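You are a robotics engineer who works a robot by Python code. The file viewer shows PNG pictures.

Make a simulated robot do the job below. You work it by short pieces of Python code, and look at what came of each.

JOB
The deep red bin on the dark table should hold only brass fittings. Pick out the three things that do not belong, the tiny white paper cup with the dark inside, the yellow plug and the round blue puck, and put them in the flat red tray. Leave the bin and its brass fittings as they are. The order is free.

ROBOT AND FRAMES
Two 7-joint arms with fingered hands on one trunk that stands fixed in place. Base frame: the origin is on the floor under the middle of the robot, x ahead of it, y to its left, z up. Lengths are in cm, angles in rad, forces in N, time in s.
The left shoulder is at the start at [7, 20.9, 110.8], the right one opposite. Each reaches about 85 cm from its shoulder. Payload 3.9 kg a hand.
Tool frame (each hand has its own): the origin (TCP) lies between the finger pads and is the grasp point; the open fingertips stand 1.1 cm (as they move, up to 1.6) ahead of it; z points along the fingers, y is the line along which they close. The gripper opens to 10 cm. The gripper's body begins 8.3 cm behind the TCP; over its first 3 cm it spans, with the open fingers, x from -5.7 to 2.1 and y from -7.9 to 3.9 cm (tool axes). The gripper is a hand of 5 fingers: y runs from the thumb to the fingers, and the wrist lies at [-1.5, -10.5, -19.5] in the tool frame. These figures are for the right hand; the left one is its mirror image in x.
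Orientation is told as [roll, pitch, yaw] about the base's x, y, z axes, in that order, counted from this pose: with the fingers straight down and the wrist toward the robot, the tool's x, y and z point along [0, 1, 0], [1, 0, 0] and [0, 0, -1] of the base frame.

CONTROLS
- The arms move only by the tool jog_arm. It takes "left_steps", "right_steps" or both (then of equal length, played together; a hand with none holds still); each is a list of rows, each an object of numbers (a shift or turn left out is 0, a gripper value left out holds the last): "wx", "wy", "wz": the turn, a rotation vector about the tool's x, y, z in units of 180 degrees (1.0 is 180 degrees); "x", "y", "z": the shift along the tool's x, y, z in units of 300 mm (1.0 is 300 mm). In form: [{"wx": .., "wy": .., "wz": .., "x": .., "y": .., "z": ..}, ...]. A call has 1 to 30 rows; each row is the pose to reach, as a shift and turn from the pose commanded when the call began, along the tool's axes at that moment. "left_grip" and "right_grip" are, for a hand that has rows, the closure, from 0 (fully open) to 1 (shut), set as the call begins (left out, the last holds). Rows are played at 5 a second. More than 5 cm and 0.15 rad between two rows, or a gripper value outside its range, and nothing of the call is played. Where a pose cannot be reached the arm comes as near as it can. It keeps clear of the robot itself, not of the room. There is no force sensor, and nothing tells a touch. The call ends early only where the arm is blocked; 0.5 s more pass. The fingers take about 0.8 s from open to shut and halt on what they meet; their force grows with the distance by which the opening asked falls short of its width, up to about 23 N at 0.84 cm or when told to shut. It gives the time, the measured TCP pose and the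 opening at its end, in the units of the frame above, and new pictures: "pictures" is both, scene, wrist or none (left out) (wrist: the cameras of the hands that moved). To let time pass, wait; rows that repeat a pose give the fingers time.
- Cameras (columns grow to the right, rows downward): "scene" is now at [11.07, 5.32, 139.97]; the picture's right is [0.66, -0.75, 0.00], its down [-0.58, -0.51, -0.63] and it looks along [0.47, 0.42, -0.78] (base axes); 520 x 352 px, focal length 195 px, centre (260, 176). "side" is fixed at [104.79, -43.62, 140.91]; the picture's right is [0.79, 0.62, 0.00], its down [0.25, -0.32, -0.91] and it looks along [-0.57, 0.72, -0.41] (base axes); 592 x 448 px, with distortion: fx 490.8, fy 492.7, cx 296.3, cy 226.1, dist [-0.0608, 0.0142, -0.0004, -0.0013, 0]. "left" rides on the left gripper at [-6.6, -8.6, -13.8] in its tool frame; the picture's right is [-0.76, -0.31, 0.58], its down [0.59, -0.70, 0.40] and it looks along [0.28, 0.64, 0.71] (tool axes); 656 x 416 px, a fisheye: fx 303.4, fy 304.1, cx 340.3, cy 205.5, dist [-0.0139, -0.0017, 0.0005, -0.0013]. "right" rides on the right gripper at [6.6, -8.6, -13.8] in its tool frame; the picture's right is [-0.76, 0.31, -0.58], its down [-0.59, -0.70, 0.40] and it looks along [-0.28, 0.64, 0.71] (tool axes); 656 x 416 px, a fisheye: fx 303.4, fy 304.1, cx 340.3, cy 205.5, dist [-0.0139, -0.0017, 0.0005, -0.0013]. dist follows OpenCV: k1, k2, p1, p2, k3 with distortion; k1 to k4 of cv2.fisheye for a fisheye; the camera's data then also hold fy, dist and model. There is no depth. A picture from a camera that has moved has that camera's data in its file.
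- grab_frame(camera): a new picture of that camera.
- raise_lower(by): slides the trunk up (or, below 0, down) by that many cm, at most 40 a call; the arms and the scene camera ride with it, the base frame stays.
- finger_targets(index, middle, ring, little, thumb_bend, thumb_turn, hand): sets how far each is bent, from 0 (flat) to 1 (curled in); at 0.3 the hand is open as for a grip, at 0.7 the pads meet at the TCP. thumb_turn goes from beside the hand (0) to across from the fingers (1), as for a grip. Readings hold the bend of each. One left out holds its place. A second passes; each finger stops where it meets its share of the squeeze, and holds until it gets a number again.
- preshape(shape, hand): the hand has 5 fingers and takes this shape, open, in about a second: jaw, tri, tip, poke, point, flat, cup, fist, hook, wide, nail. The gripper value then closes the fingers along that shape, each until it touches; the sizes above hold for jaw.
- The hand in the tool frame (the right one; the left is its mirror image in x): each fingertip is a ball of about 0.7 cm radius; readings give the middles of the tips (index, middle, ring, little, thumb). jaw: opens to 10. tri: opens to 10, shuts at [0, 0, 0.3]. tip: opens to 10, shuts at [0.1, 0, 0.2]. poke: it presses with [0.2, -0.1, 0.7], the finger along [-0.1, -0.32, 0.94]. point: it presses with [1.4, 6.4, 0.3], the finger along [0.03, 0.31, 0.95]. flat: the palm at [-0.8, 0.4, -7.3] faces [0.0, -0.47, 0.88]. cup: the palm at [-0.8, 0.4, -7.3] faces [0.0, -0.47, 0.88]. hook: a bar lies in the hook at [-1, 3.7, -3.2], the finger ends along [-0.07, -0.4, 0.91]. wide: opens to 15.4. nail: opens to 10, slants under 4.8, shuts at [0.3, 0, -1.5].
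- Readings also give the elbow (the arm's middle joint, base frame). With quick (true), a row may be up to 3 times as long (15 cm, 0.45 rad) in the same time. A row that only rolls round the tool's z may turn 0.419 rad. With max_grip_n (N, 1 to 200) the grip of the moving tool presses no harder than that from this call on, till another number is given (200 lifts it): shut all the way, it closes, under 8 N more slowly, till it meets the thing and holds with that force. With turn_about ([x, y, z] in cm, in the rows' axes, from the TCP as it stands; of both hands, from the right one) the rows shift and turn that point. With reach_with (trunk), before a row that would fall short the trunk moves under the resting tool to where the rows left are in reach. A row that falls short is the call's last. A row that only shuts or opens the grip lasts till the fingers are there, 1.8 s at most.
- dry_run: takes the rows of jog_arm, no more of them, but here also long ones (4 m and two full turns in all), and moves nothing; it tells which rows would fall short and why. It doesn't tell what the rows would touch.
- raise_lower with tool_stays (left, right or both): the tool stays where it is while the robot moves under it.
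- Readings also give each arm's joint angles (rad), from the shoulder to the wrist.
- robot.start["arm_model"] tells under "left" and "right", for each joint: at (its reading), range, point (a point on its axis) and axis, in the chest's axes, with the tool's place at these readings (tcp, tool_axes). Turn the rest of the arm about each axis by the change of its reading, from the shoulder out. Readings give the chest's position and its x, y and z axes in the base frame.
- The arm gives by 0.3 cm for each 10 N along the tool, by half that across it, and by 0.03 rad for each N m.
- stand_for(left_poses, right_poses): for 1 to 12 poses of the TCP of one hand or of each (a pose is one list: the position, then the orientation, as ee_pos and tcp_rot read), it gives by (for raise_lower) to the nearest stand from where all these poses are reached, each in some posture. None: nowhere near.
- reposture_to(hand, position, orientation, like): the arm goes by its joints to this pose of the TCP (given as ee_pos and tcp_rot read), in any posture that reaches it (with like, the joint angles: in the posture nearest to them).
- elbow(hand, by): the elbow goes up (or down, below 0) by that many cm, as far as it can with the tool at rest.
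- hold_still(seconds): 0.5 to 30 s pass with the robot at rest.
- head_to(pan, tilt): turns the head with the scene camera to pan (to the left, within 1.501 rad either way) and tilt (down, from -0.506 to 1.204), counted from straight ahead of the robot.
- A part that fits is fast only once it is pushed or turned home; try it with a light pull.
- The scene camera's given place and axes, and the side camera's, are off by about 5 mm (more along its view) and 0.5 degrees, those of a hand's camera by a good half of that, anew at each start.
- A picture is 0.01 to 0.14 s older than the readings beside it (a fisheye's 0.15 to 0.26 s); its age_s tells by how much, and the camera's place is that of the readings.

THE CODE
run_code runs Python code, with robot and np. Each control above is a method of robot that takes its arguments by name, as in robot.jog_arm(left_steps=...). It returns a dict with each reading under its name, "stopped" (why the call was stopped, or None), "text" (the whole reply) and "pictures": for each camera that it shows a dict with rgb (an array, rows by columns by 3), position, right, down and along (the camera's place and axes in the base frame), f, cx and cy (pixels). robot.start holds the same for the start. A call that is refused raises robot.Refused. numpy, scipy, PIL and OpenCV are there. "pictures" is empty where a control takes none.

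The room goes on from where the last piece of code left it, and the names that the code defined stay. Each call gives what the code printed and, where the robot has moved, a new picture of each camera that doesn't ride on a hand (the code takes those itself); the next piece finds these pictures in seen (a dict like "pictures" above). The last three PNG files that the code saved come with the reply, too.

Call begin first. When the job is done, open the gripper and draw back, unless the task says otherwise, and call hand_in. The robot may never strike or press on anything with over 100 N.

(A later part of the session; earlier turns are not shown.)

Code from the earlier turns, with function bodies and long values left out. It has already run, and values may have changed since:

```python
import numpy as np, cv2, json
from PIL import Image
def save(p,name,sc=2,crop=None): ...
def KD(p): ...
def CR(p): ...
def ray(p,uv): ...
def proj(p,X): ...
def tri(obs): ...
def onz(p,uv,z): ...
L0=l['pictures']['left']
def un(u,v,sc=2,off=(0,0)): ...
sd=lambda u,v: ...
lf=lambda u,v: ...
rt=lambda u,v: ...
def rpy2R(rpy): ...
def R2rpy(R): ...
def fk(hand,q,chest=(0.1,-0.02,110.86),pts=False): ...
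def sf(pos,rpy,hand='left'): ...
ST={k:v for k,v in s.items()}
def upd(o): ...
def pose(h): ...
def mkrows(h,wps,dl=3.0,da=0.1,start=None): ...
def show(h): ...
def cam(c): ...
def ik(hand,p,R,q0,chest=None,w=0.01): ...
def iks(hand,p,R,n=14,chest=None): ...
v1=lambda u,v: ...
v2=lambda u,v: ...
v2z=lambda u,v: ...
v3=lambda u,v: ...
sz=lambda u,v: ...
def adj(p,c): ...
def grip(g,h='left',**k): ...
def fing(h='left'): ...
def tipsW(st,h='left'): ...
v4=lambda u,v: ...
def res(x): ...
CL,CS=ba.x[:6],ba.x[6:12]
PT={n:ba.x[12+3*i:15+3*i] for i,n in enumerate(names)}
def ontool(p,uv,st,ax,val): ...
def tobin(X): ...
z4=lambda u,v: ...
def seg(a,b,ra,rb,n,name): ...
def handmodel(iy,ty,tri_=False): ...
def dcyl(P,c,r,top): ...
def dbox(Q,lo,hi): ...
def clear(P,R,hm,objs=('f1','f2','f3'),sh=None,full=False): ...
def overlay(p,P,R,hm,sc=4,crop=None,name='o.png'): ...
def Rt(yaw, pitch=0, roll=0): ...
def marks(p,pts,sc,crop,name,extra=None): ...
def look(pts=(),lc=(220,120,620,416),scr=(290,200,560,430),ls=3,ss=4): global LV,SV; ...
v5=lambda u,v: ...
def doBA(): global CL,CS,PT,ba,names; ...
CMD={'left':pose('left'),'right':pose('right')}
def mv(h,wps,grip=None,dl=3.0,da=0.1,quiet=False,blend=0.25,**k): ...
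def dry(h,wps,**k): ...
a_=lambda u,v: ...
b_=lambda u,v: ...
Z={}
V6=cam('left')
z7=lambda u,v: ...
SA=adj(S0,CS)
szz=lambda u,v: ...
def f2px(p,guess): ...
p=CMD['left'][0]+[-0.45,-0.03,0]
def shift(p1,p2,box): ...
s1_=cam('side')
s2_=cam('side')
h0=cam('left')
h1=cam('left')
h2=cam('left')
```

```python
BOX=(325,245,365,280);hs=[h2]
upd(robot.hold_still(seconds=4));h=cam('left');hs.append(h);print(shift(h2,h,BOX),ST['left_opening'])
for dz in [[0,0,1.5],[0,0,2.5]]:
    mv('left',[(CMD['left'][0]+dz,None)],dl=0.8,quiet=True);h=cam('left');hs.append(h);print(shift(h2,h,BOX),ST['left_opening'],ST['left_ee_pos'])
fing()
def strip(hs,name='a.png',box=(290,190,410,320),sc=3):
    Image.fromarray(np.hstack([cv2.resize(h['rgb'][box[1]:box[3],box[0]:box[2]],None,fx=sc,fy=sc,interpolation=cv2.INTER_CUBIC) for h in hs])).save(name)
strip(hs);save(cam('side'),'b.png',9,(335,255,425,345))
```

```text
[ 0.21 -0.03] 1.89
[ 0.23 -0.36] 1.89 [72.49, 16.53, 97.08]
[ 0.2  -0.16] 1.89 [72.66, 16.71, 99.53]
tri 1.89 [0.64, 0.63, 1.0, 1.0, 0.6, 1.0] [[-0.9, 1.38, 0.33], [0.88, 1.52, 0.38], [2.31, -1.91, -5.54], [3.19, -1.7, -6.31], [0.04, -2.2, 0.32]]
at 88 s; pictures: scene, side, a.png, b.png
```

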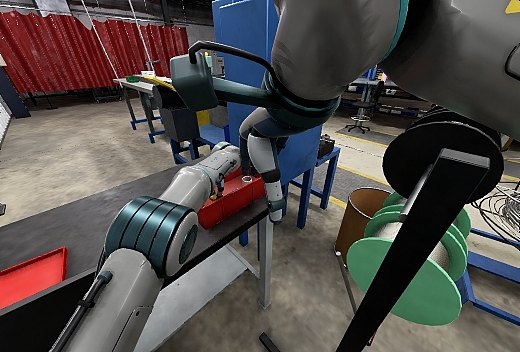

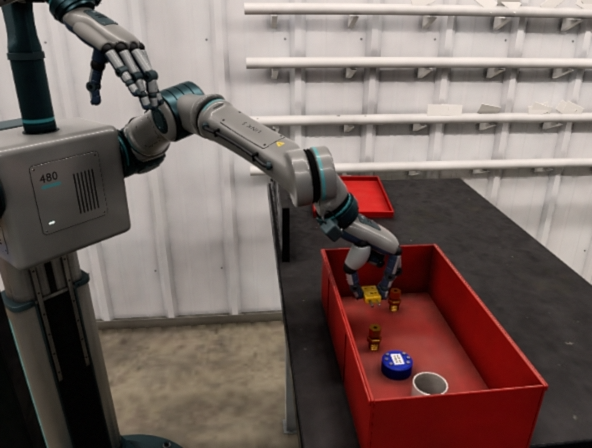

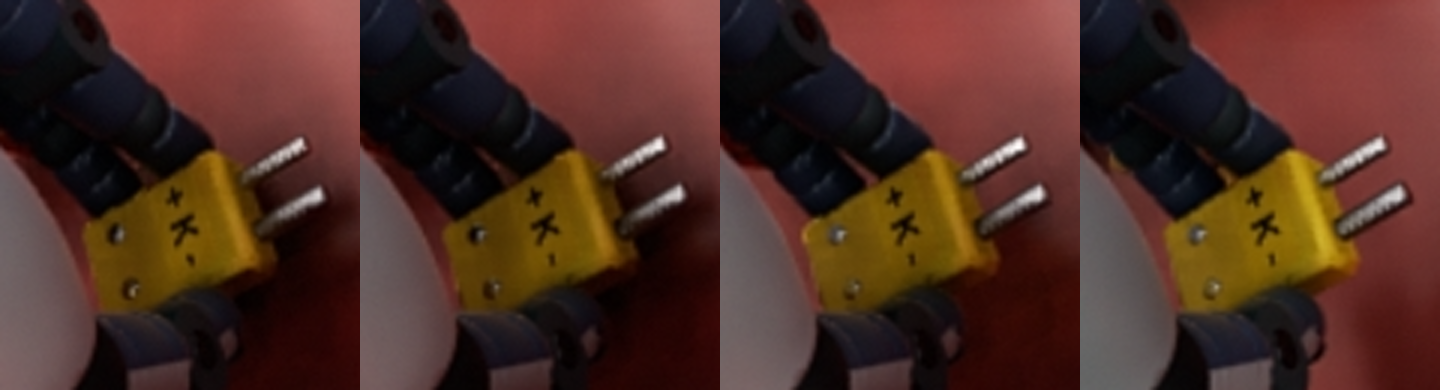

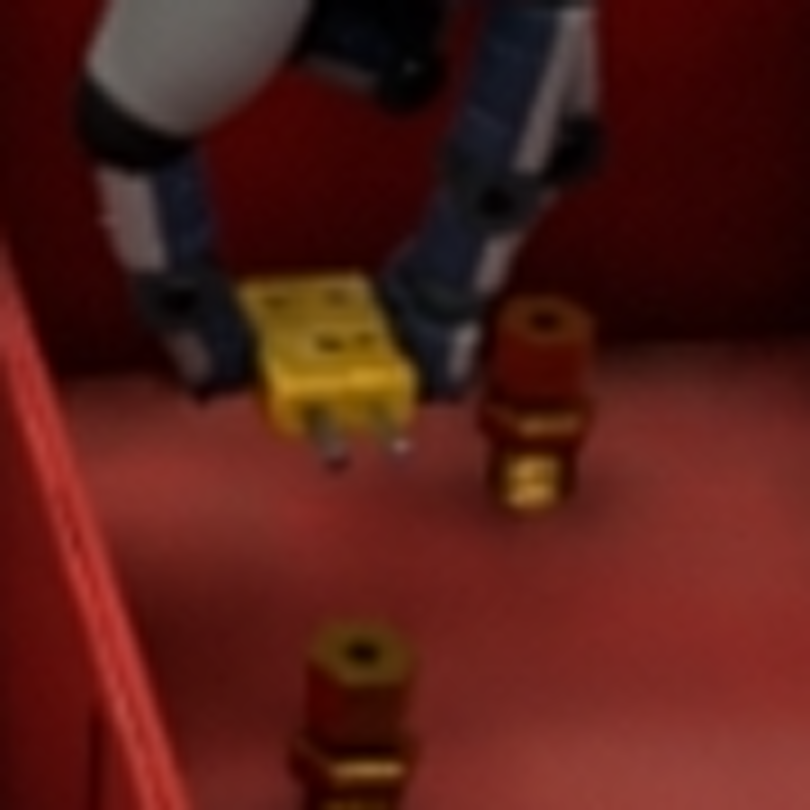

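```python
hs=[]
def stage(wps,ref,box,dl,lim=1.0,**k):
    mv('left',wps,dl=dl,quiet=True,**k);h=cam('left');hs.append(h)
    try: sft=shift(ref,h,box)
    except Exception as e: sft=None
    print(ST['left_ee_pos'],ST['left_opening'],sft,ST['left_joint angles'])
    assert ST['left_opening']>lim,'lost'
stage([([72.3,16.9,106.3],None)],h2,BOX,0.8)
stage([([63,27,106.5],None),([59,37,106],None)],h2,BOX,1.2)
stage([([55,46,101],None),([40,66,100],None)],h2,BOX,1.5)
strip(hs);V8=cam('left');save(V8,'b.png',2)
```

```text
[72.29, 16.89, 106.34] 1.89 [ 0.37 -0.36] [2.19, -0.223, -0.063, 0.668, 0.019, -1.459, 1.548]
[58.89, 37.17, 105.8] 1.89 [ 0.24 -0.42] [2.754, 0.026, -0.222, 1.602, -0.309, -0.848, 1.216]
[39.91, 66.14, 99.93] 1.89 [-0.38 -0.35] [2.948, 0.447, -0.873, 1.669, -0.131, -0.435, 0.188]
at 100 s; pictures: scene, side, a.png, b.png
```

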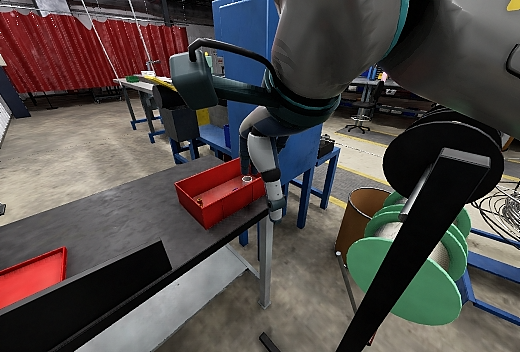

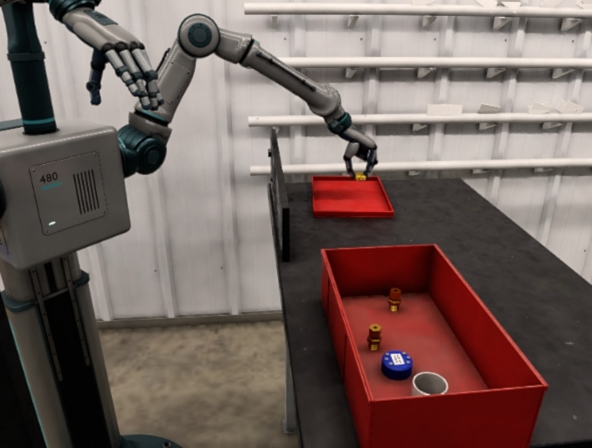

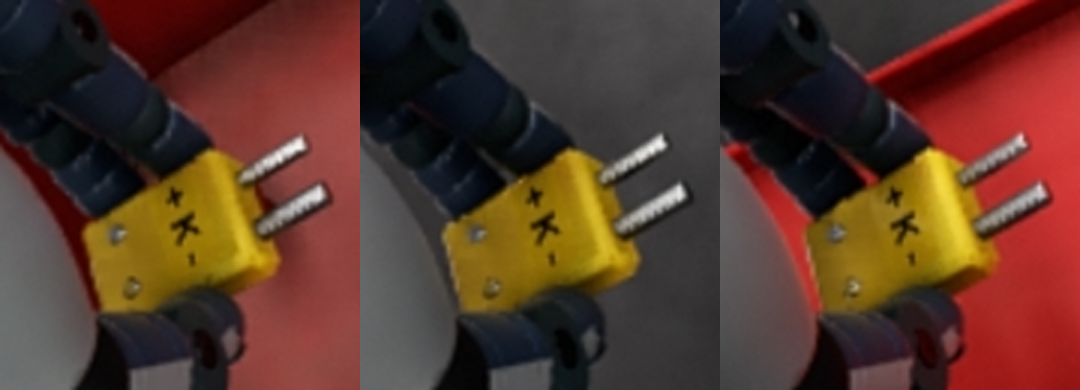

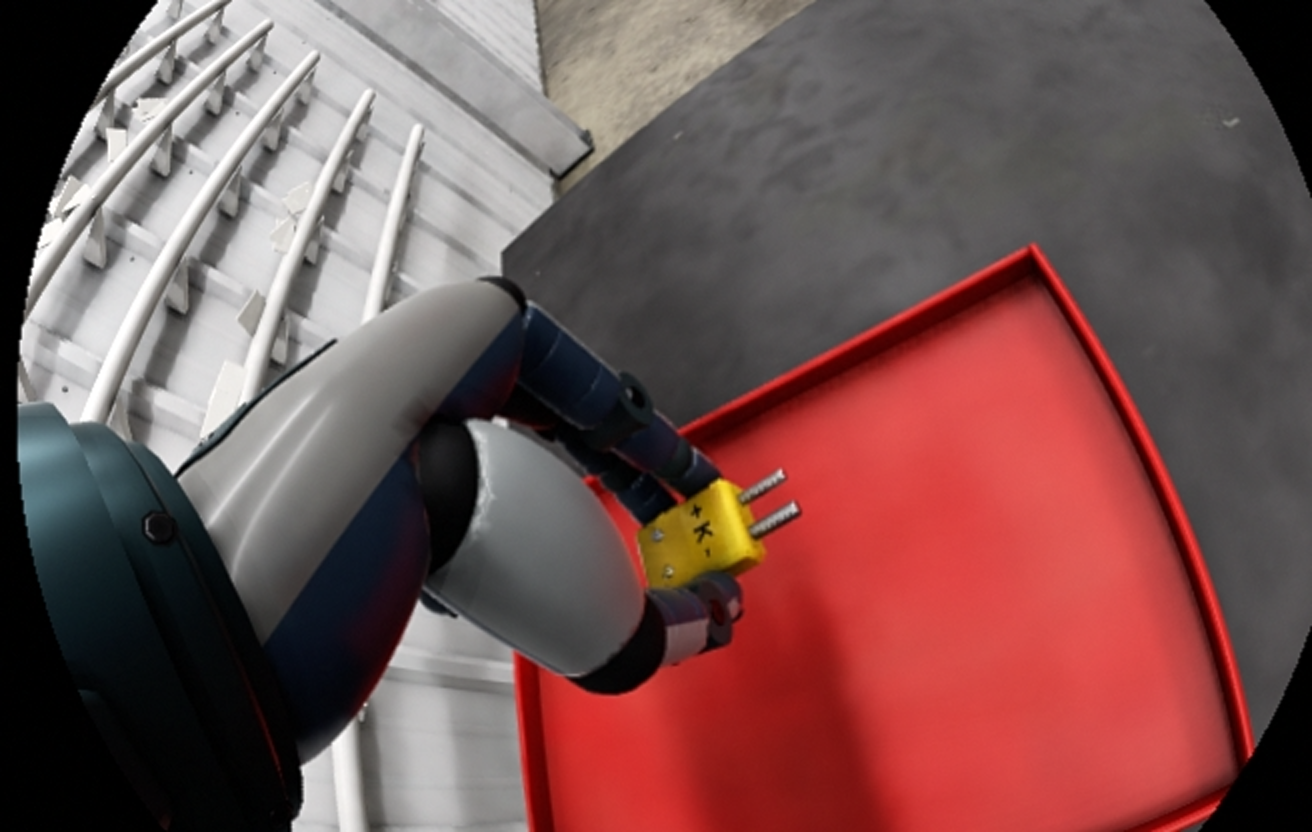

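```python
V6a=adj(V6,CL);V8a=adj(V8,CL);L0a=adj(L0,CL);s3=lambda u,v:(SA,un(u,v,3,(240,130)))
TA=tri([(V6a,un(1131,316)),(V8a,un(1033,246)),s3(461,243),(L0a,un(745,566))]);print(TA)
print('floor corner',tri([(V6a,un(1127,335)),(V8a,un(1033,272))]))
TB=tri([(V6a,un(1283,695)),s3(220,246),(L0a,un(892,712))]);print(TB)
TC=tri([s3(415,139),(L0a,un(573,748))]);print(TC)
TCEN=(TB[0]+TC[0])/2;t1=(TC[0]-TA[0]);print(np.linalg.norm(t1));t1[2]=0;t1/=np.linalg.norm(t1);t2=np.array([t1[1],-t1[0],0]);print(TCEN,t1,t2)
P=TCEN+8*t1+0.5*t2;P[2]=98
stage([(P,None),([P[0],P[1],95.0],None)],h2,BOX,1.0)
def touchdown(step=0.2,n=6,box=None,thr=0.5):
    for i in range(n):
        X=pose('left')[0]+pose('left')[1]@np.array([0,-1,-8.]);u,v=proj(SA,X)[0];r=int(5/np.linalg.norm(X-SA['position'])*490)
        bx=(int(u-r),int(v-r*0.7),int(u+r),int(v+r*0.7))
        a=cam('side');mv('left',[(CMD['left'][0]+[0,0,-step],None)],blend=0,quiet=True);b=cam('side')
        ex=(proj(SA,X+[0,0,-step])-proj(SA,X))[0];sft=shift(a,b,bx)
        print(round(CMD['left'][0][2],2),ST['left_ee_pos'],ST['left_opening'],sft,ex.round(2))
        if sft[1]<thr*ex[1]: return True
    return False
print(touchdown(0.2,7))
strip([h2,cam('left')]);save(cam('side'),'b.png',8,(300,130,410,230))
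```

```text
(array([53.5 , 59.67, 94.63]), [[0.5, 2.8], [2.5, 2.3], [-0.2, 0.1], [-2.3, -1.7]])
floor corner (array([53.13, 59.93, 93.75]), [[-0.2, 0.2], [0.2, -0.3]])
(array([38.02, 47.29, 94.27]), [[0.2, 3.6], [0.8, 0.3], [-0.4, -0.6]])
(array([36.42, 81.53, 94.51]), [[-0.3, 0.2], [-0.4, -0.3]])
27.741672624411095
[37.22 64.41 94.39] [-0.61568601  0.78799158  0.        ] [0.78799158 0.61568601 0.        ]
[32.66, 70.78, 94.78] 1.89 [-0.41 -0.15] [2.927, 0.546, -1.082, 1.665, 0.428, -0.339, -0.513]
94.74 [32.75, 70.88, 94.8] 1.89 [-0.01  0.36] [-0.03  0.69]
94.54 [32.66, 70.93, 94.68] 1.89 [-0.12  0.71] [-0.03  0.69]
94.34 [32.66, 70.91, 94.66] 1.91 [-0.06  0.1 ] [-0.03  0.69]
True
at 104 s; pictures: scene, side, a.png, b.png
```

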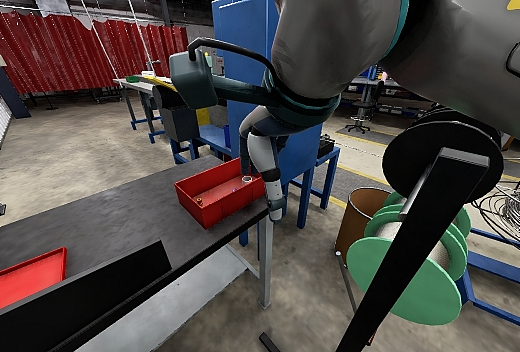

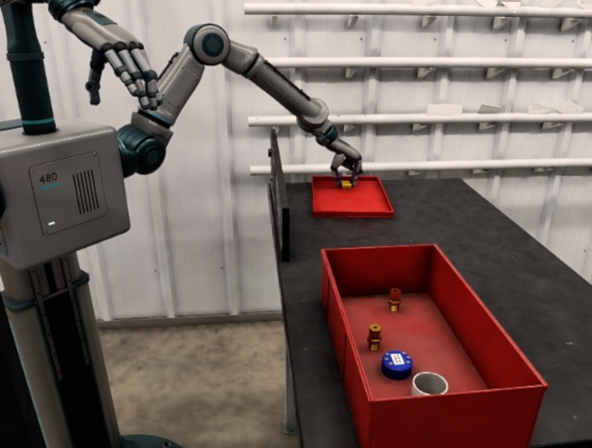

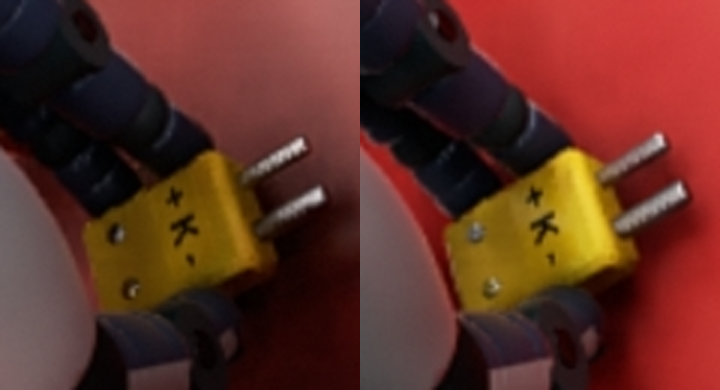

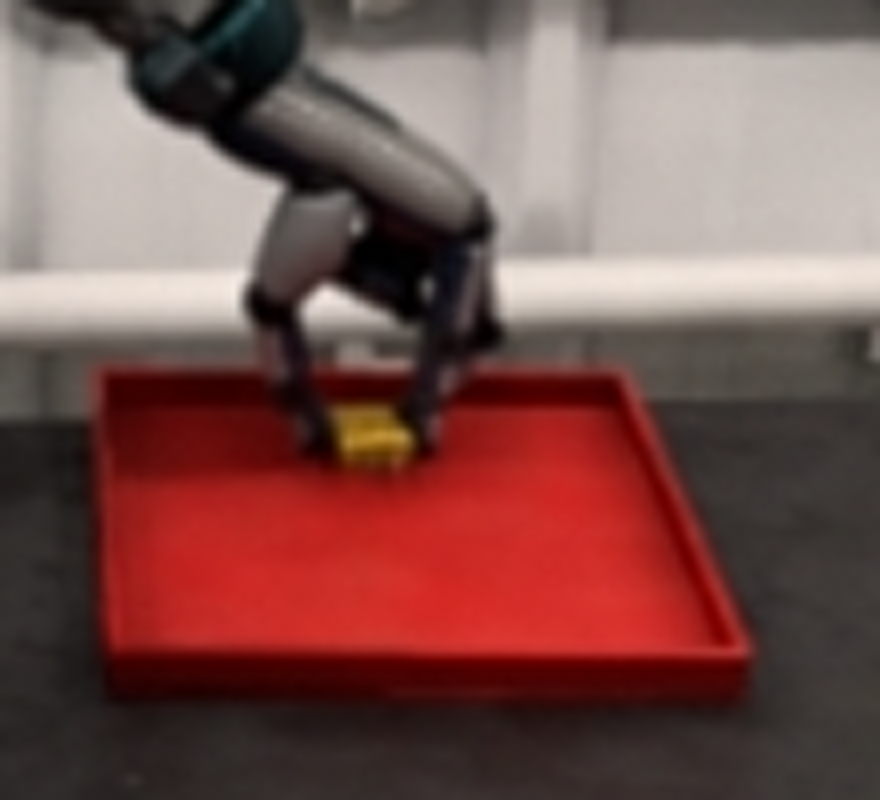

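```python
mv('left',[(CMD['left'][0]+[0,0,0.22],None)],blend=0,quiet=True)
grip(0.55);upd(robot.hold_still(seconds=0.5));fing()
mv('left',[(CMD['left'][0]+[0,0,3],None)],dl=0.8,quiet=True);mv('left',[([38,65,110],None)],dl=2.5)
save(cam('left'),'a.png',2)
FZ=93.2;RIMZ=103.0
for n,v in dict(f1=[73.5,23.25,97.0],f2=[76.22,11.8,97.0],f3=[87.5,-1.2,97.0],puck=[81.58,9.24,95.3],cup=[88.25,5.23,97.3]).items(): PT[n]=np.array(v)
def clear(P,R,hm,objs=('f1','f2','f3'),sh=None,full=False):
    X=hm[0]@R.T+P;r=hm[1];nm=list(hm[2])
    W=P+R@np.array([1.5,-10.5,-19.5]);sh=np.array([7.1,20.85,ST['chest position'][2]]) if sh is None else sh
    u=(sh-W)/np.linalg.norm(sh-W)
    X=np.vstack([X,[W+u*t for t in(0,2,4,7,10,14)]]);r=np.r_[r,5.2,5.2,4.7,3.8,3.8,3.8];nm+=['forearm']*6
    Q=tobin(X);out={}
    for n,lo,hi in [('near',(0,-0.3,90),(36.1,0.6,RIMZ)),('far',(0,19.9,90),(36.1,20.5,RIMZ)),('left',(-0.1,0,90),(0.5,20.4,RIMZ)),('right',(35.6,0,90),(36.2,20.4,RIMZ))]:
        out[n]=dbox(Q,lo,hi)-r
    for n in objs:
        out[n]=dcyl(X,PT[n],{'cup':2.25,'puck':2.2}.get(n,1.0),PT[n][2])-r
    out['floor']=X[:,2]-r-FZ
    if full: return out,nm,np.linalg.norm(W-sh)
    return {k:(round(float(v.min()),2),nm[int(v.argmin())]) for k,v in out.items()},round(float(np.linalg.norm(W-sh)),1)
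for tri_ in [True,False]:
    hm=handmodel(3.5,-3.6,tri_);res_=[]
    for yaw in np.arange(-1.4,1.5,0.1):
        for pi_ in [0,0.05,0.1,0.15,0.2,0.25]:
            for ro in np.arange(-0.6,0.61,0.1):
                R=Rt(yaw,pi_,ro);P=np.array([81.58,9.24,94.4]);tips=np.array([t for t,n in zip(hm[0],hm[2]) if n.endswith('tip')])@R.T
                P[:2]-=(R@np.array([0,0,0.33]))[:2];P[2]=FZ+0.8-tips[:,2].min()
                c,d=clear(P,R,hm,('f1','f2','f3','cup'))
                if d>61.8: continue
                m=min((v[0],k,v[1]) for k,v in c.items() if k!='floor')
                res_.append((m,round(yaw,2),pi_,round(ro,2),d,round(np.ptp(tips[:,2]),2),P.round(2)))
    for lim in [0.6,1.0,1.5]:
        print(tri_,lim)
        for x in sorted([x for x in res_ if x[5]<lim],key=lambda x:-x[0][0])[:5]: print('  ',x)
```

```text
tri 4.13 [0.54, 0.54, 0.95, 0.97, 0.54, 1.0] [[-0.84, 2.74, 0.43], [0.87, 2.72, 0.3], [2.31, -1.66, -4.3], [3.3, -1.54, -5.08], [-0.02, -2.66, 0.22]]
left [38.07, 65.03, 110.09] [0.032, 0.009, 0.884] open 4.6 q [2.815, 0.141, -1.103, 1.611, 0.674, -0.763, -0.241] elb [17.57, 27.56, 137.26] chest [0.02, -0.1, 110.87] t 110.0
  err [0.07 0.03 0.09] [0.002 0.    0.001]
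True 0.6
True 1.0
   ((1.08, 'f2', 'thumb'), np.float64(0.2), 0.1, np.float64(0.3), 61.4, np.float64(0.94), array([81.53,  9.33, 94.64]))
   ((0.93, 'f2', 'ring'), np.float64(0.3), 0, np.float64(0.5), 61.4, np.float64(0.85), array([81.53,  9.39, 94.72]))
   ((0.79, 'f2', 'ring'), np.float64(0.3), 0.05, np.float64(0.4), 61.3, np.float64(0.7), array([81.53,  9.36, 94.49]))
   ((0.79, 'f2', 'ring'), np.float64(0.3), 0.1, np.float64(0.3), 61.1, np.float64(0.94), array([81.52,  9.32, 94.64]))
   ((0.78, 'f2', 'ring'), np.float64(0.3), 0.05, np.float64(0.5), 60.6, np.float64(0.85), array([81.52,  9.39, 94.55]))
True 1.5
   ((1.34, 'near', 'wrist'), np.float64(0.2), 0.15, np.float64(0.1), 61.7, np.float64(1.12), array([81.53,  9.26, 94.83]))
   ((1.26, 'f2', 'thumb'), np.float64(0.1), 0.15, np.float64(0.1), 61.6, np.float64(1.12), array([81.53,  9.27, 94.83]))
   ((1.23, 'near', 'wrist'), np.float64(0.1), 0.2, np.float64(0.1), 60.8, np.float64(1.47), array([81.51,  9.27, 95.01]))
   ((1.13, 'f2', 'ring'), np.float64(0.2), 0.15, np.float64(0.2), 61.1, np.float64(1.2), array([81.52,  9.29, 94.83]))
   ((1.08, 'f2', 'thumb'), np.float64(0.2), 0.1, np.float64(0.3), 61.4, np.float64(0.94), array([81.53,  9.33, 94.64]))
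False 0.6
   ((0.85, 'f2', 'thumb'), np.float64(0.3), 0, np.float64(0.5), 61.4, np.float64(0.03), array([81.53,  9.39, 94.29]))
   ((0.78, 'f2', 'ring'), np.float64(0.3), 0.05, np.float64(0.4), 61.3, np.float64(0.33), array([81.53,  9.36, 94.46]))
   ((0.78, 'f2', 'ring'), np.float64(0.3), 0.05, np.float64(0.5), 60.6, np.float64(0.33), array([81.52,  9.39, 94.44]))
   ((0.72, 'f2', 'thumb'), np.float64(0.2), 0.05, np.float64(0.4), 61.7, np.float64(0.33), array([81.54,  9.36, 94.46]))
   ((0.58, 'f2', 'ring'), np.float64(0.4), 0, np.float64(0.4), 61.7, np.float64(0.03), array([81.53,  9.36, 94.3 ]))
False 1.0
   ((1.08, 'f2', 'thumb'), np.float64(0.2), 0.1, np.float64(0.3), 61.4, np.float64(0.68), array([81.53,  9.33, 94.64]))
   ((0.85, 'f2', 'thumb'), np.float64(0.3), 0, np.float64(0.5), 61.4, np.float64(0.03), array([81.53,  9.39, 94.29]))
   ((0.79, 'f2', 'ring'), np.float64(0.3), 0.1, np.float64(0.3), 61.1, np.float64(0.68), array([81.52,  9.32, 94.64]))
   ((0.78, 'f2', 'ring'), np.float64(0.3), 0.05, np.float64(0.4), 61.3, np.float64(0.33), array([81.53,  9.36, 94.46]))
   ((0.78, 'f2', 'ring'), np.float64(0.3), 0.05, np.float64(0.5), 60.6, np.float64(0.33), array([81.52,  9.39, 94.44]))
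False 1.5
   ((1.34, 'near', 'wrist'), np.float64(0.2), 0.15, np.float64(0.1), 61.7, np.float64(1.03), array([81.53,  9.26, 94.83]))
   ((1.26, 'f2', 'thumb'), np.float64(0.1), 0.15, np.float64(0.1), 61.6, np.float64(1.03), array([81.53,  9.27, 94.83]))
   ((1.23, 'near', 'wrist'), np.float64(0.1), 0.2, np.float64(0.1), 60.8, np.float64(1.38), array([81.51,  9.27, 95.01]))
   ((1.13, 'f2', 'ring'), np.float64(0.2), 0.15, np.float64(0.2), 61.1, np.float64(1.03), array([81.52,  9.29, 94.83]))
   ((1.08, 'f2', 'thumb'), np.float64(0.2), 0.1, np.float64(0.3), 61.4, np.float64(0.68), array([81.53,  9.33, 94.64]))
at 110 s; pictures: scene, side, a.png
```

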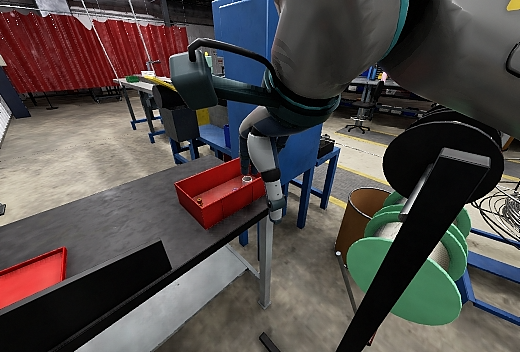

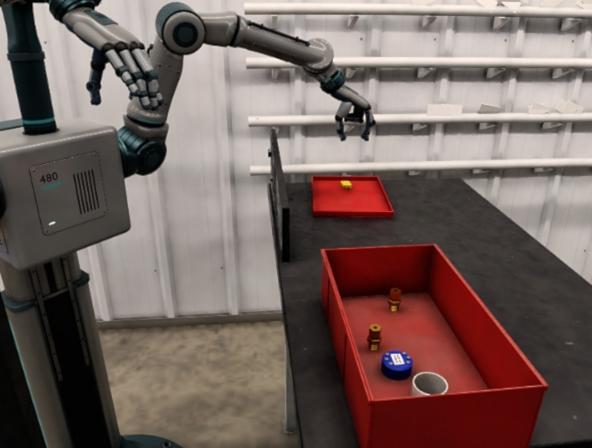

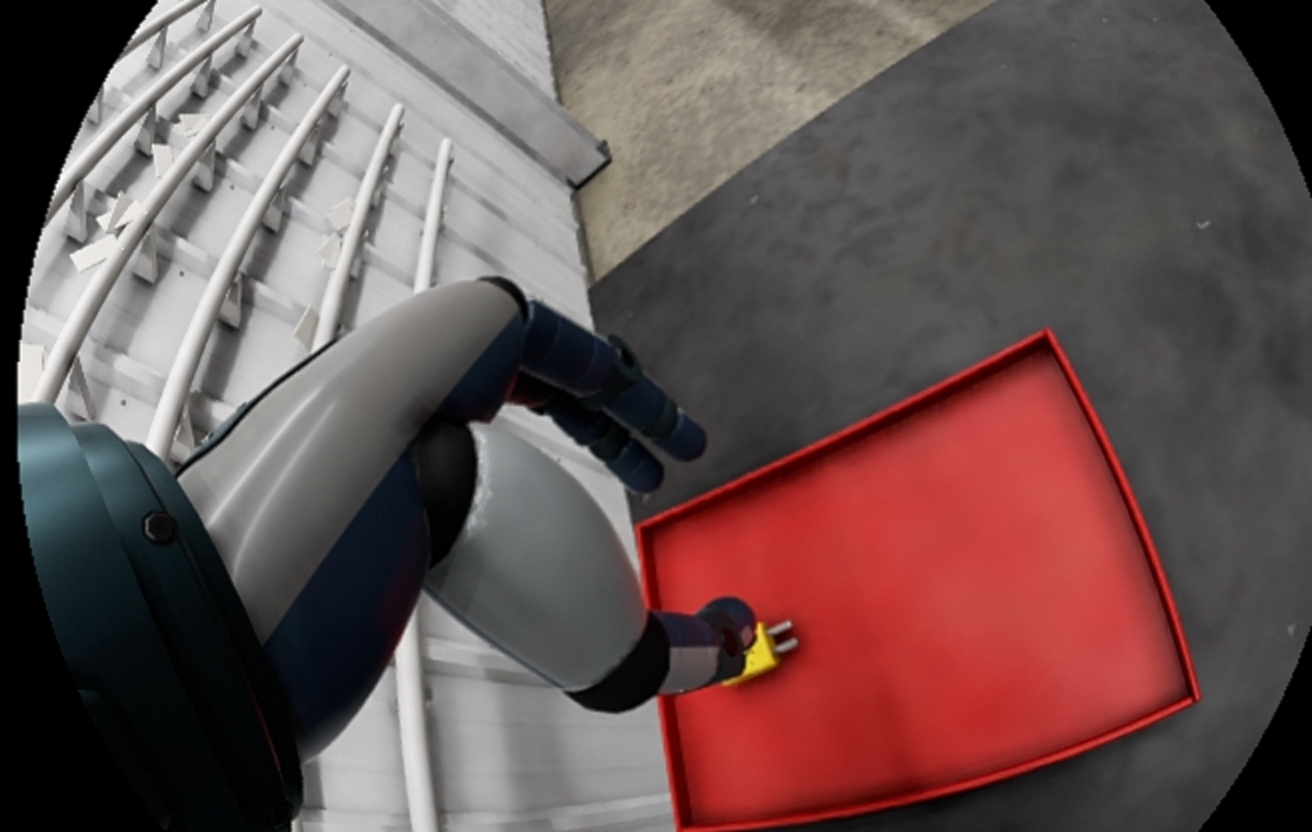

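```python
hm=handmodel(3.5,-3.5,True);res_=[]
TI=[i for i,n in enumerate(hm[2]) if n.endswith('tip')]
for yaw in np.arange(0.05,0.4,0.025):
    for pi_ in np.arange(0.04,0.16,0.02):
        for ro in np.arange(0.1,0.5,0.025):
            R=Rt(yaw,pi_,ro);P=np.array([81.58,9.24,94.4]);tips=hm[0][TI]@R.T
            P[:2]-=(R@np.array([0,0,0.33]))[:2];P[2]=FZ+0.75-tips[:,2].min()
            c,d=clear(P,R,hm,('f1','f2','f3','cup'))
            if d>61.8: continue
            m=min((v[0],k,v[1]) for k,v in c.items() if k!='floor')
            res_.append((m,round(float(yaw),3),round(float(pi_),2),round(float(ro),3),d,round(float(np.ptp(tips[:,2])),2),P.round(2)))
for lim in [0.8,0.95,1.1]:
    print(lim)
    for x in sorted([x for x in res_ if x[5]<lim],key=lambda x:-x[0][0])[:4]: print('  ',x)
RK=Rt(0.225,0.1,0.275);PK=np.array([81.53,9.32,94.6])
print(clear(PK,RK,hm,('f1','f2','f3','cup','puck')))
path=[np.array([77,13,108.]),np.array([80.3,10.5,102.]),PK+[0,0,4],PK]
for a,b in zip(path[:-1],path[1:]):
    for t in np.linspace(0,1,4):
        p=a+(b-a)*t;c,d=clear(p,RK,hm,('f1','f2','f3','cup'));print(p.round(1),min((v[0],k,v[1]) for k,v in c.items() if k!='floor'),d)
print(dry('left',[([62,35,111],Rt(0.5,0.05,0.1))]+[(p,RK) for p in path],dl=4.5))
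```

```text
0.8
   ((1.14, 'f2', 'ring'), 0.2, 0.08, 0.275, 61.8, 0.77, array([81.54,  9.32, 94.52]))
   ((1.07, 'f2', 'ring'), 0.225, 0.06, 0.325, 61.8, 0.67, array([81.54,  9.34, 94.44]))
   ((1.07, 'f2', 'ring'), 0.225, 0.08, 0.275, 61.8, 0.77, array([81.54,  9.32, 94.52]))
   ((1.06, 'f2', 'thumb'), 0.2, 0.08, 0.3, 61.7, 0.79, array([81.54,  9.33, 94.52]))
0.95
   ((1.21, 'f2', 'thumb'), 0.175, 0.1, 0.225, 61.8, 0.86, array([81.54,  9.31, 94.59]))
   ((1.16, 'f2', 'ring'), 0.2, 0.1, 0.225, 61.8, 0.86, array([81.53,  9.31, 94.59]))
   ((1.14, 'f2', 'ring'), 0.2, 0.08, 0.275, 61.8, 0.77, array([81.54,  9.32, 94.52]))
   ((1.12, 'f2', 'thumb'), 0.175, 0.1, 0.25, 61.7, 0.88, array([81.53,  9.31, 94.59]))
1.1
   ((1.41, 'f2', 'ring'), 0.15, 0.14, 0.1, 61.8, 1.03, array([81.53,  9.27, 94.73]))
   ((1.39, 'f2', 'thumb'), 0.125, 0.14, 0.1, 61.8, 1.03, array([81.53,  9.27, 94.73]))
   ((1.36, 'f2', 'ring'), 0.15, 0.14, 0.125, 61.7, 1.05, array([81.53,  9.27, 94.73]))
   ((1.31, 'f2', 'thumb'), 0.125, 0.14, 0.125, 61.7, 1.05, array([81.53,  9.28, 94.73]))
({'near': (1.94, 'wrist'), 'far': (5.34, 'palm'), 'left': (5.33, 'forearm'), 'right': (11.81, 'indextip'), 'f1': (8.6, 'palm'), 'f2': (1.02, 'ring'), 'f3': (8.96, 'indextip'), 'cup': (2.09, 'indextip'), 'puck': (0.55, 'index'), 'floor': (0.06, 'thumbtip')}, 61.4)
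[ 77.  13. 108.] (5.24, 'near', 'thumbtip') 58.4
[ 78.1  12.2 106. ] (4.13, 'near', 'thumb') 59.0
[ 79.2  11.3 104. ] (3.12, 'near', 'thumb') 59.8
[ 80.3  10.5 102. ] (2.87, 'near', 'thumb') 60.7
[ 80.3  10.5 102. ] (2.87, 'near', 'thumb') 60.7
[ 80.7  10.1 100.9] (2.77, 'near', 'thumb') 61.0
[81.1  9.7 99.7] (2.43, 'f2', 'thumbtip') 61.3
[81.5  9.3 98.6] (2.3, 'near', 'thumb') 61.6
[81.5  9.3 98.6] (2.3, 'near', 'thumb') 61.6
[81.5  9.3 97.3] (1.84, 'f2', 'thumb') 61.5
[81.5  9.3 95.9] (1.53, 'f2', 'thumb') 61.5
[81.5  9.3 94.6] (1.02, 'f2', 'ring') 61.4
every row is in reach
at 110 s; pictures: scene, side
```

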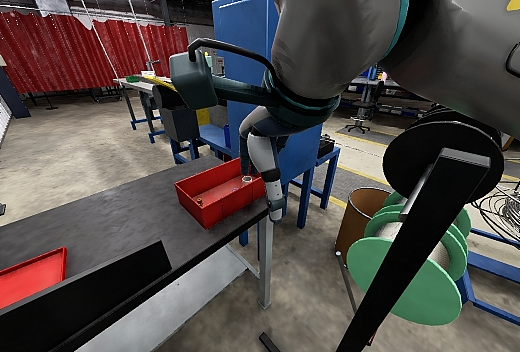

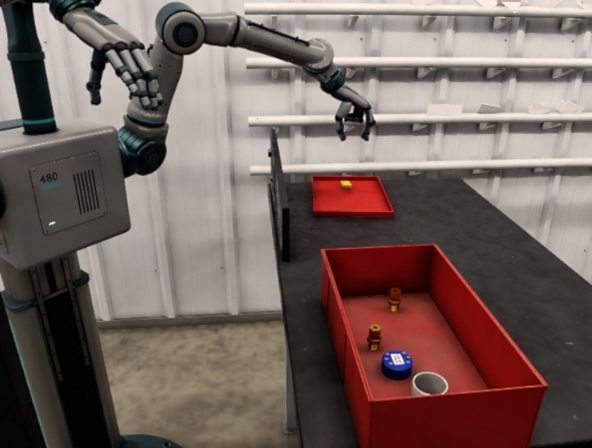

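```python
RK=Rt(0.19,0.1,0.245);PK=np.array([81.53,9.31,94.6])
mv('left',[([62,35,111],Rt(0.5,0.05,0.1)),([77,13,108],RK)],grip=0.43,dl=3);fing()
mv('left',[([80.3,10.5,102],RK),(PK+[0,0,3.5],RK)],dl=1.0);fing()
look([PT['puck'],PT['f2']],lc=(260,140,500,350),scr=(320,270,460,410),ls=5,ss=7)
```

```text
left [76.9, 13.14, 108.15] [-0.248, -0.097, 0.191] open 5.7 q [2.288, -0.239, -0.312, 0.906, 0.803, -0.791, 0.271] elb [30.36, 15.13, 127.15] chest [-0.02, -0.09, 110.81] t 114.9
  err [-0.1   0.14  0.15] [-0.003  0.002  0.001]
tri 5.7 [0.47, 0.48, 0.94, 0.96, 0.47, 1.0] [[-0.98, 3.62, 0.36], [0.85, 3.46, 0.35], [2.29, -1.72, -4.15], [3.32, -1.55, -4.84], [0.04, -3.63, 0.27]]
left [81.49, 9.19, 98.33] [-0.248, -0.097, 0.191] open 5.7 q [1.897, -0.236, -0.394, 0.494, 0.724, -0.777, 0.457] elb [34.99, 14.79, 117.35] chest [0.03, -0.12, 110.81] t 118.0
  err [-0.04 -0.12  0.23] [-0.003  0.002  0.001]
tri 5.7 [0.47, 0.48, 0.94, 0.96, 0.47, 1.0] [[-0.98, 3.62, 0.36], [0.85, 3.46, 0.35], [2.29, -1.72, -4.15], [3.32, -1.55, -4.84], [0.04, -3.63, 0.27]]
at 118 s; pictures: scene, side, a.png, b.png
```

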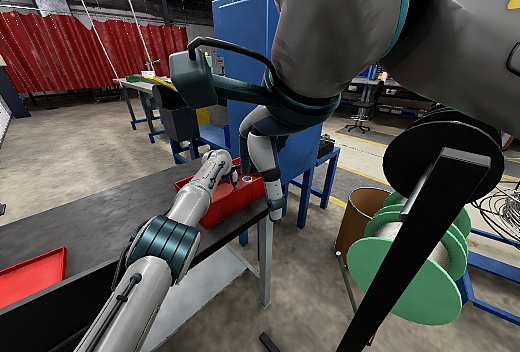

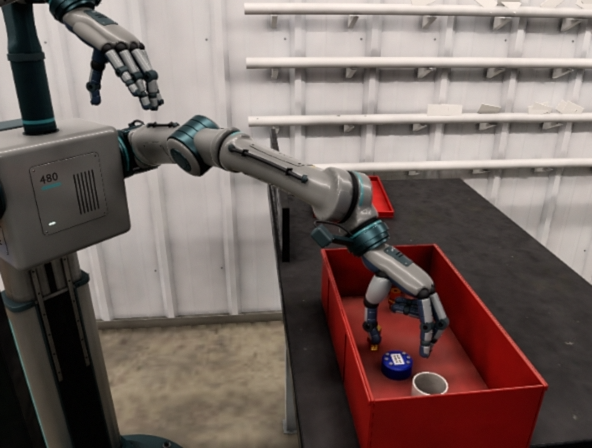

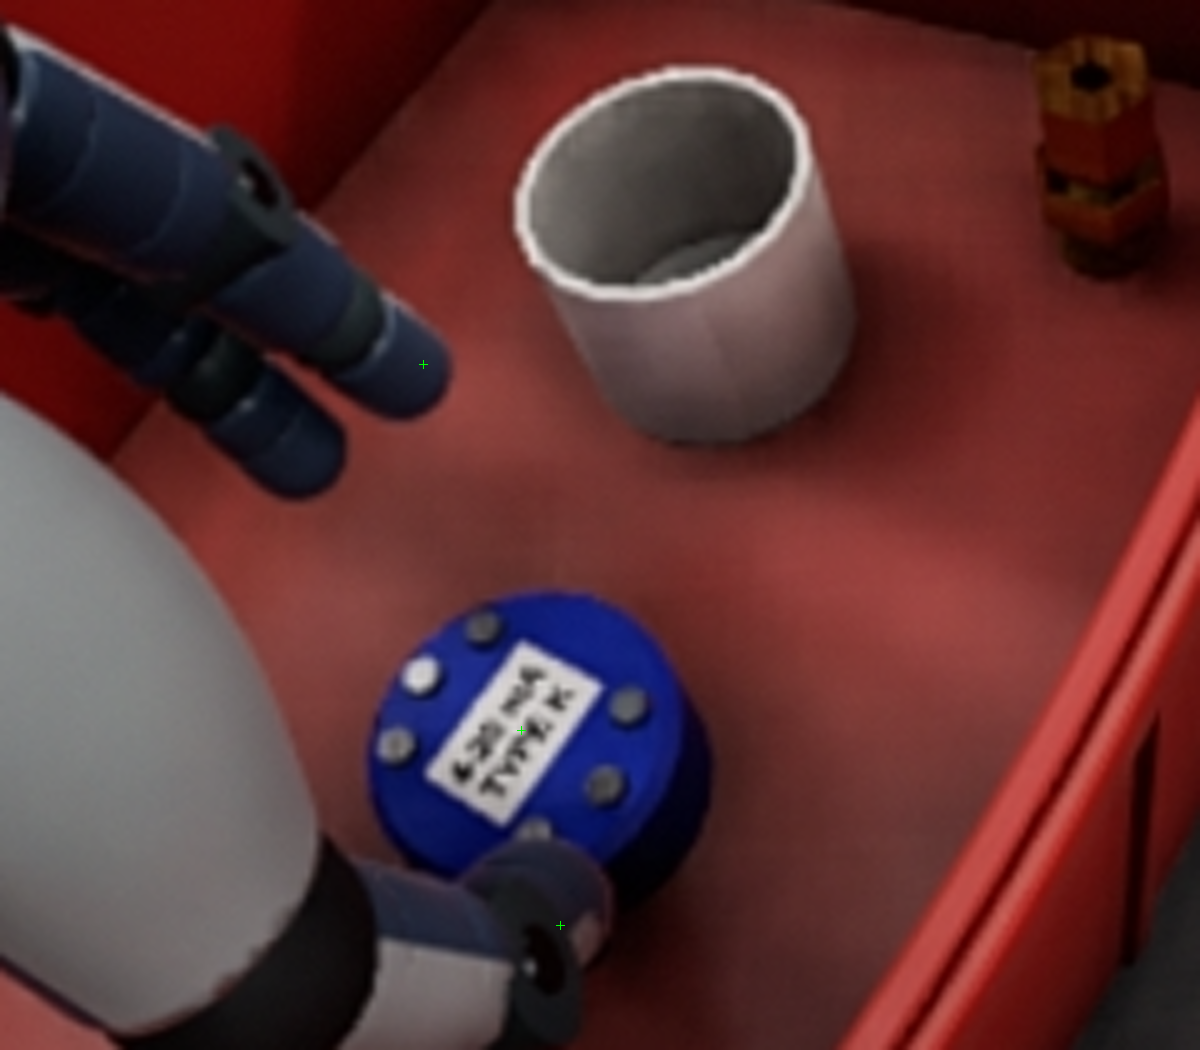

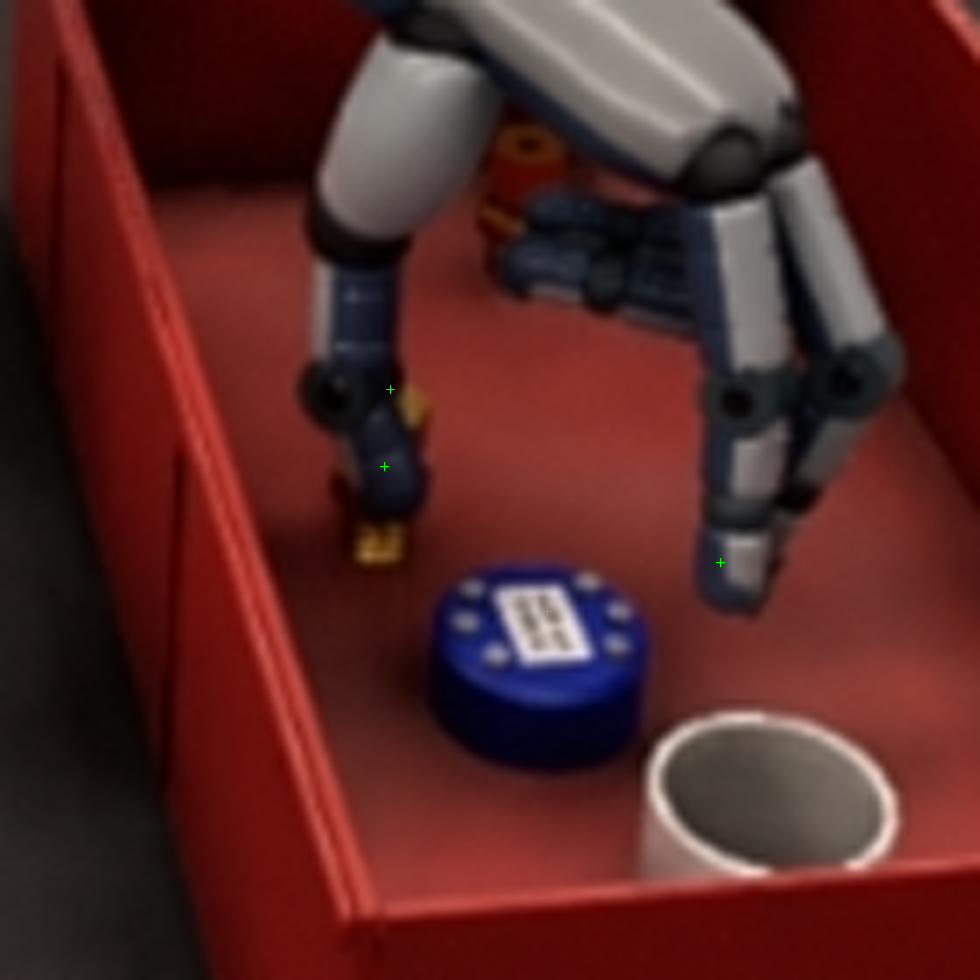

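```python
a_=lambda u,v:(LV,un(u,v,5,(260,140)));b_=lambda u,v:(SV,un(u,v,7,(320,270)))
for n,o_ in dict(i=[a_(402,367),b_(731,578)],t=[a_(548,905),b_(390,482)],puck=[a_(514,732),b_(542,624)],cup=[a_(664,182),b_(772,797)]).items():
    Z[n],e=tri(o_);print(n,Z[n],e)
T=tipsW(ST);print(T[[0,1,4]].round(2))
print('tip offsets',(Z['i']-T[0]).round(2),(Z['t']-T[4]).round(2),'puck off',(Z['puck']-PT['puck']).round(2))
print('f3',onz(*a_(1090,75),97.0))
o=upd(robot.hold_still(seconds=0.5));show('left')
save(cam('scene'),'a.png',8,(190,140,280,220))
save(cam('right'),'b.png',6,(230,50,420,210))
```

```text
i [85.48  9.14 98.23] [[1.8, 1.0], [0.7, -0.6]]
t [78.23  8.55 97.46] [[1.9, 1.2], [0.7, -0.4]]
puck [81.6   9.3  95.04] [[1.8, 1.1], [0.8, -0.5]]
cup [88.3   5.28 96.97] [[1.3, 0.8], [0.7, -0.5]]
[[85.23  8.86 98.57]
 [84.78 10.58 98.12]
 [77.97  8.48 97.71]]
tip offsets [ 0.25  0.28 -0.34] [ 0.26  0.07 -0.25] puck off [ 0.02  0.06 -0.26]
f3 [87.51 -0.98 97.  ]
left [81.48, 9.16, 98.34] [-0.248, -0.099, 0.191] open 5.7 q [1.899, -0.236, -0.393, 0.497, 0.724, -0.775, 0.456] elb [34.78, 15.14, 117.12] chest [0.02, -0.12, 110.81] t 118.5
at 118 s; pictures: scene, side, a.png, b.png
```

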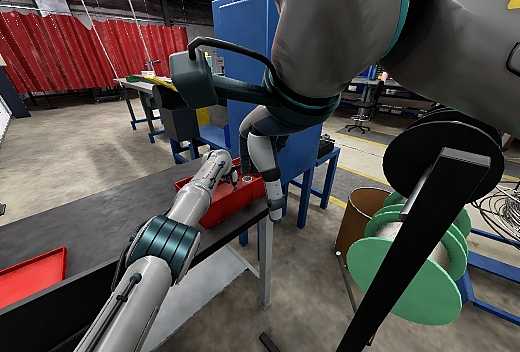

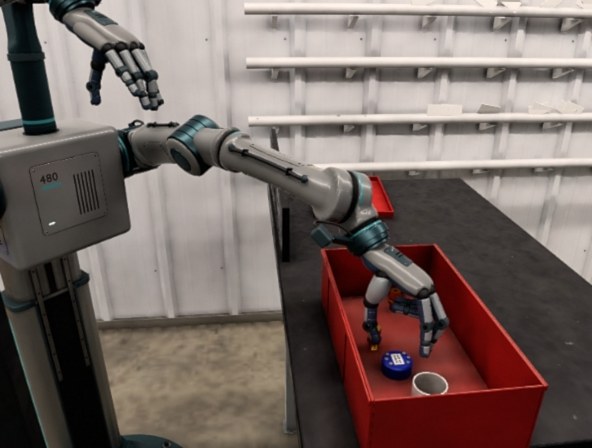

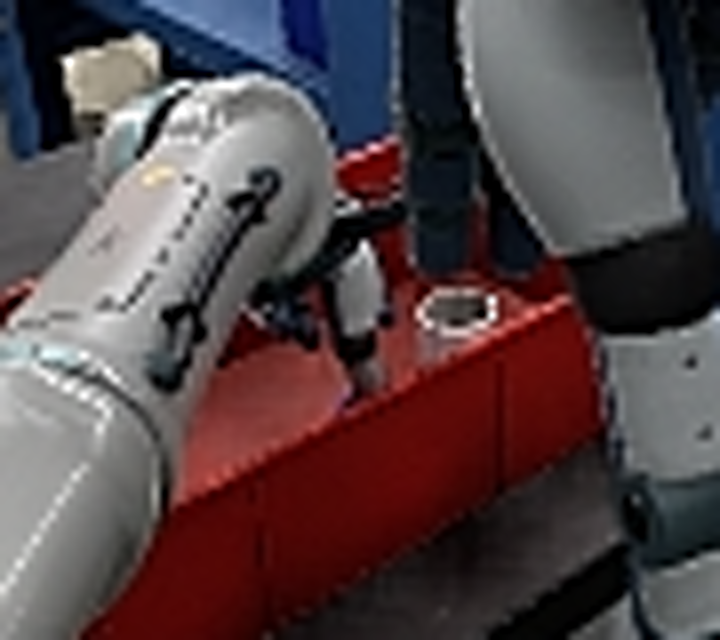

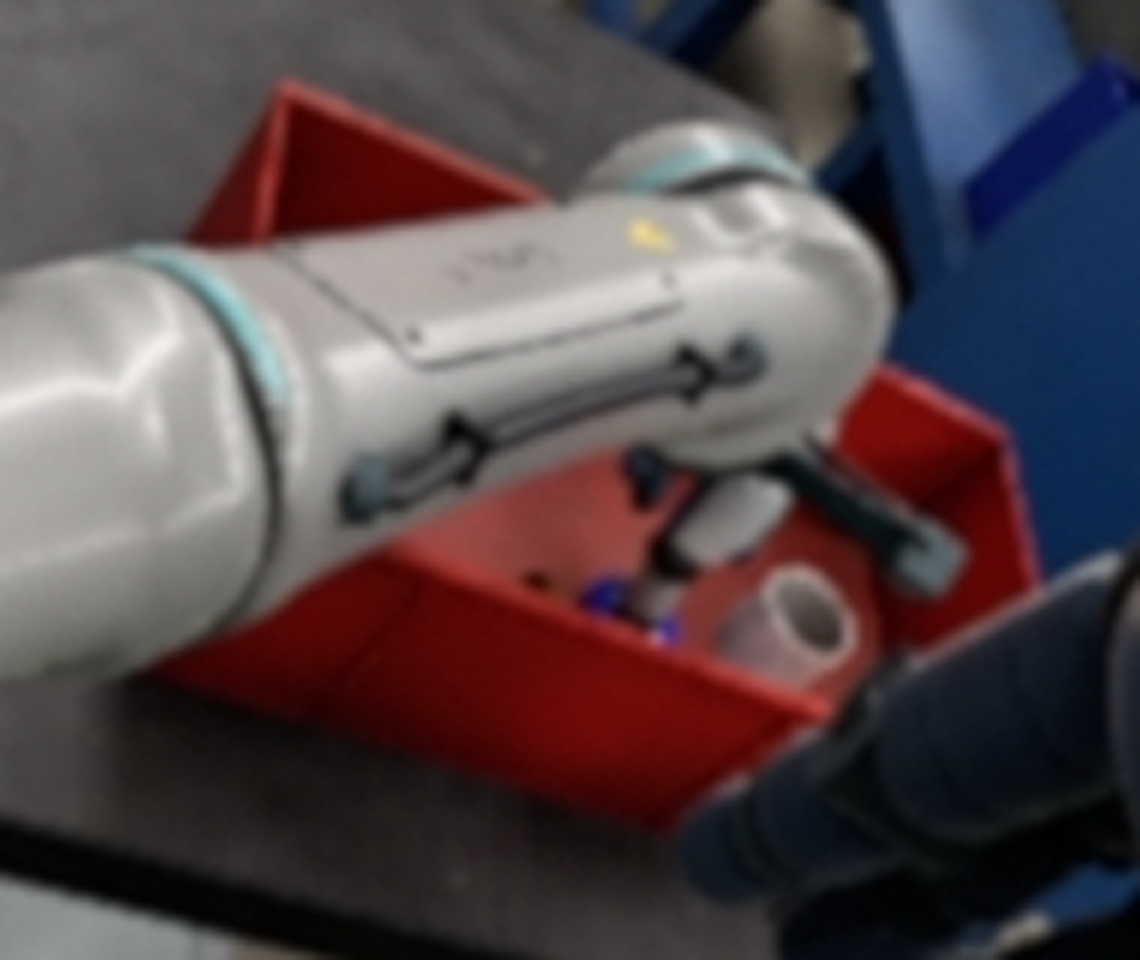

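```python
p=CMD['left'][0]+[-0.14,0.02,0];print(p)
mv('left',[(p+[0,0,-1.9],None)],dl=0.5,blend=0)
a1=cam('side');r1=cam('right')
mv('left',[(p+[0,0,-3.4],None)],dl=0.4,blend=0);print(tipsW(ST)[[0,1,4]].round(2))
look([PT['puck'],PT['f2']],lc=(260,160,460,350),scr=(320,280,460,410),ls=5,ss=7)
Image.fromarray(np.hstack([cv2.resize(x['rgb'][110:190,290:390],None,fx=6,fy=6,interpolation=cv2.INTER_CUBIC) for x in(r1,cam('right'))])).save('c.png')
```

```text
[81.38    9.3    98.1575]
left [81.44, 9.18, 96.25] [-0.248, -0.099, 0.191] open 5.7 q [1.899, -0.246, -0.382, 0.555, 0.723, -0.71, 0.412] elb [34.09, 14.97, 117.43] chest [0.03, -0.12, 110.81] t 119.6
  err [ 0.06 -0.12 -0.01] [-0.002 -0.     0.001]
left [81.45, 9.11, 94.78] [-0.252, -0.097, 0.192] open 5.71 q [1.88, -0.248, -0.379, 0.565, 0.716, -0.677, 0.396] elb [34.75, 14.76, 116.9] chest [-0.02, -0.12, 110.81] t 120.8
  err [ 0.07 -0.19  0.02] [-0.007  0.001  0.001]
[[85.19  8.78 95.03]
 [84.74 10.5  94.57]
 [77.93  8.4  94.16]]
at 121 s; pictures: scene, side, a.png, b.png, c.png
```

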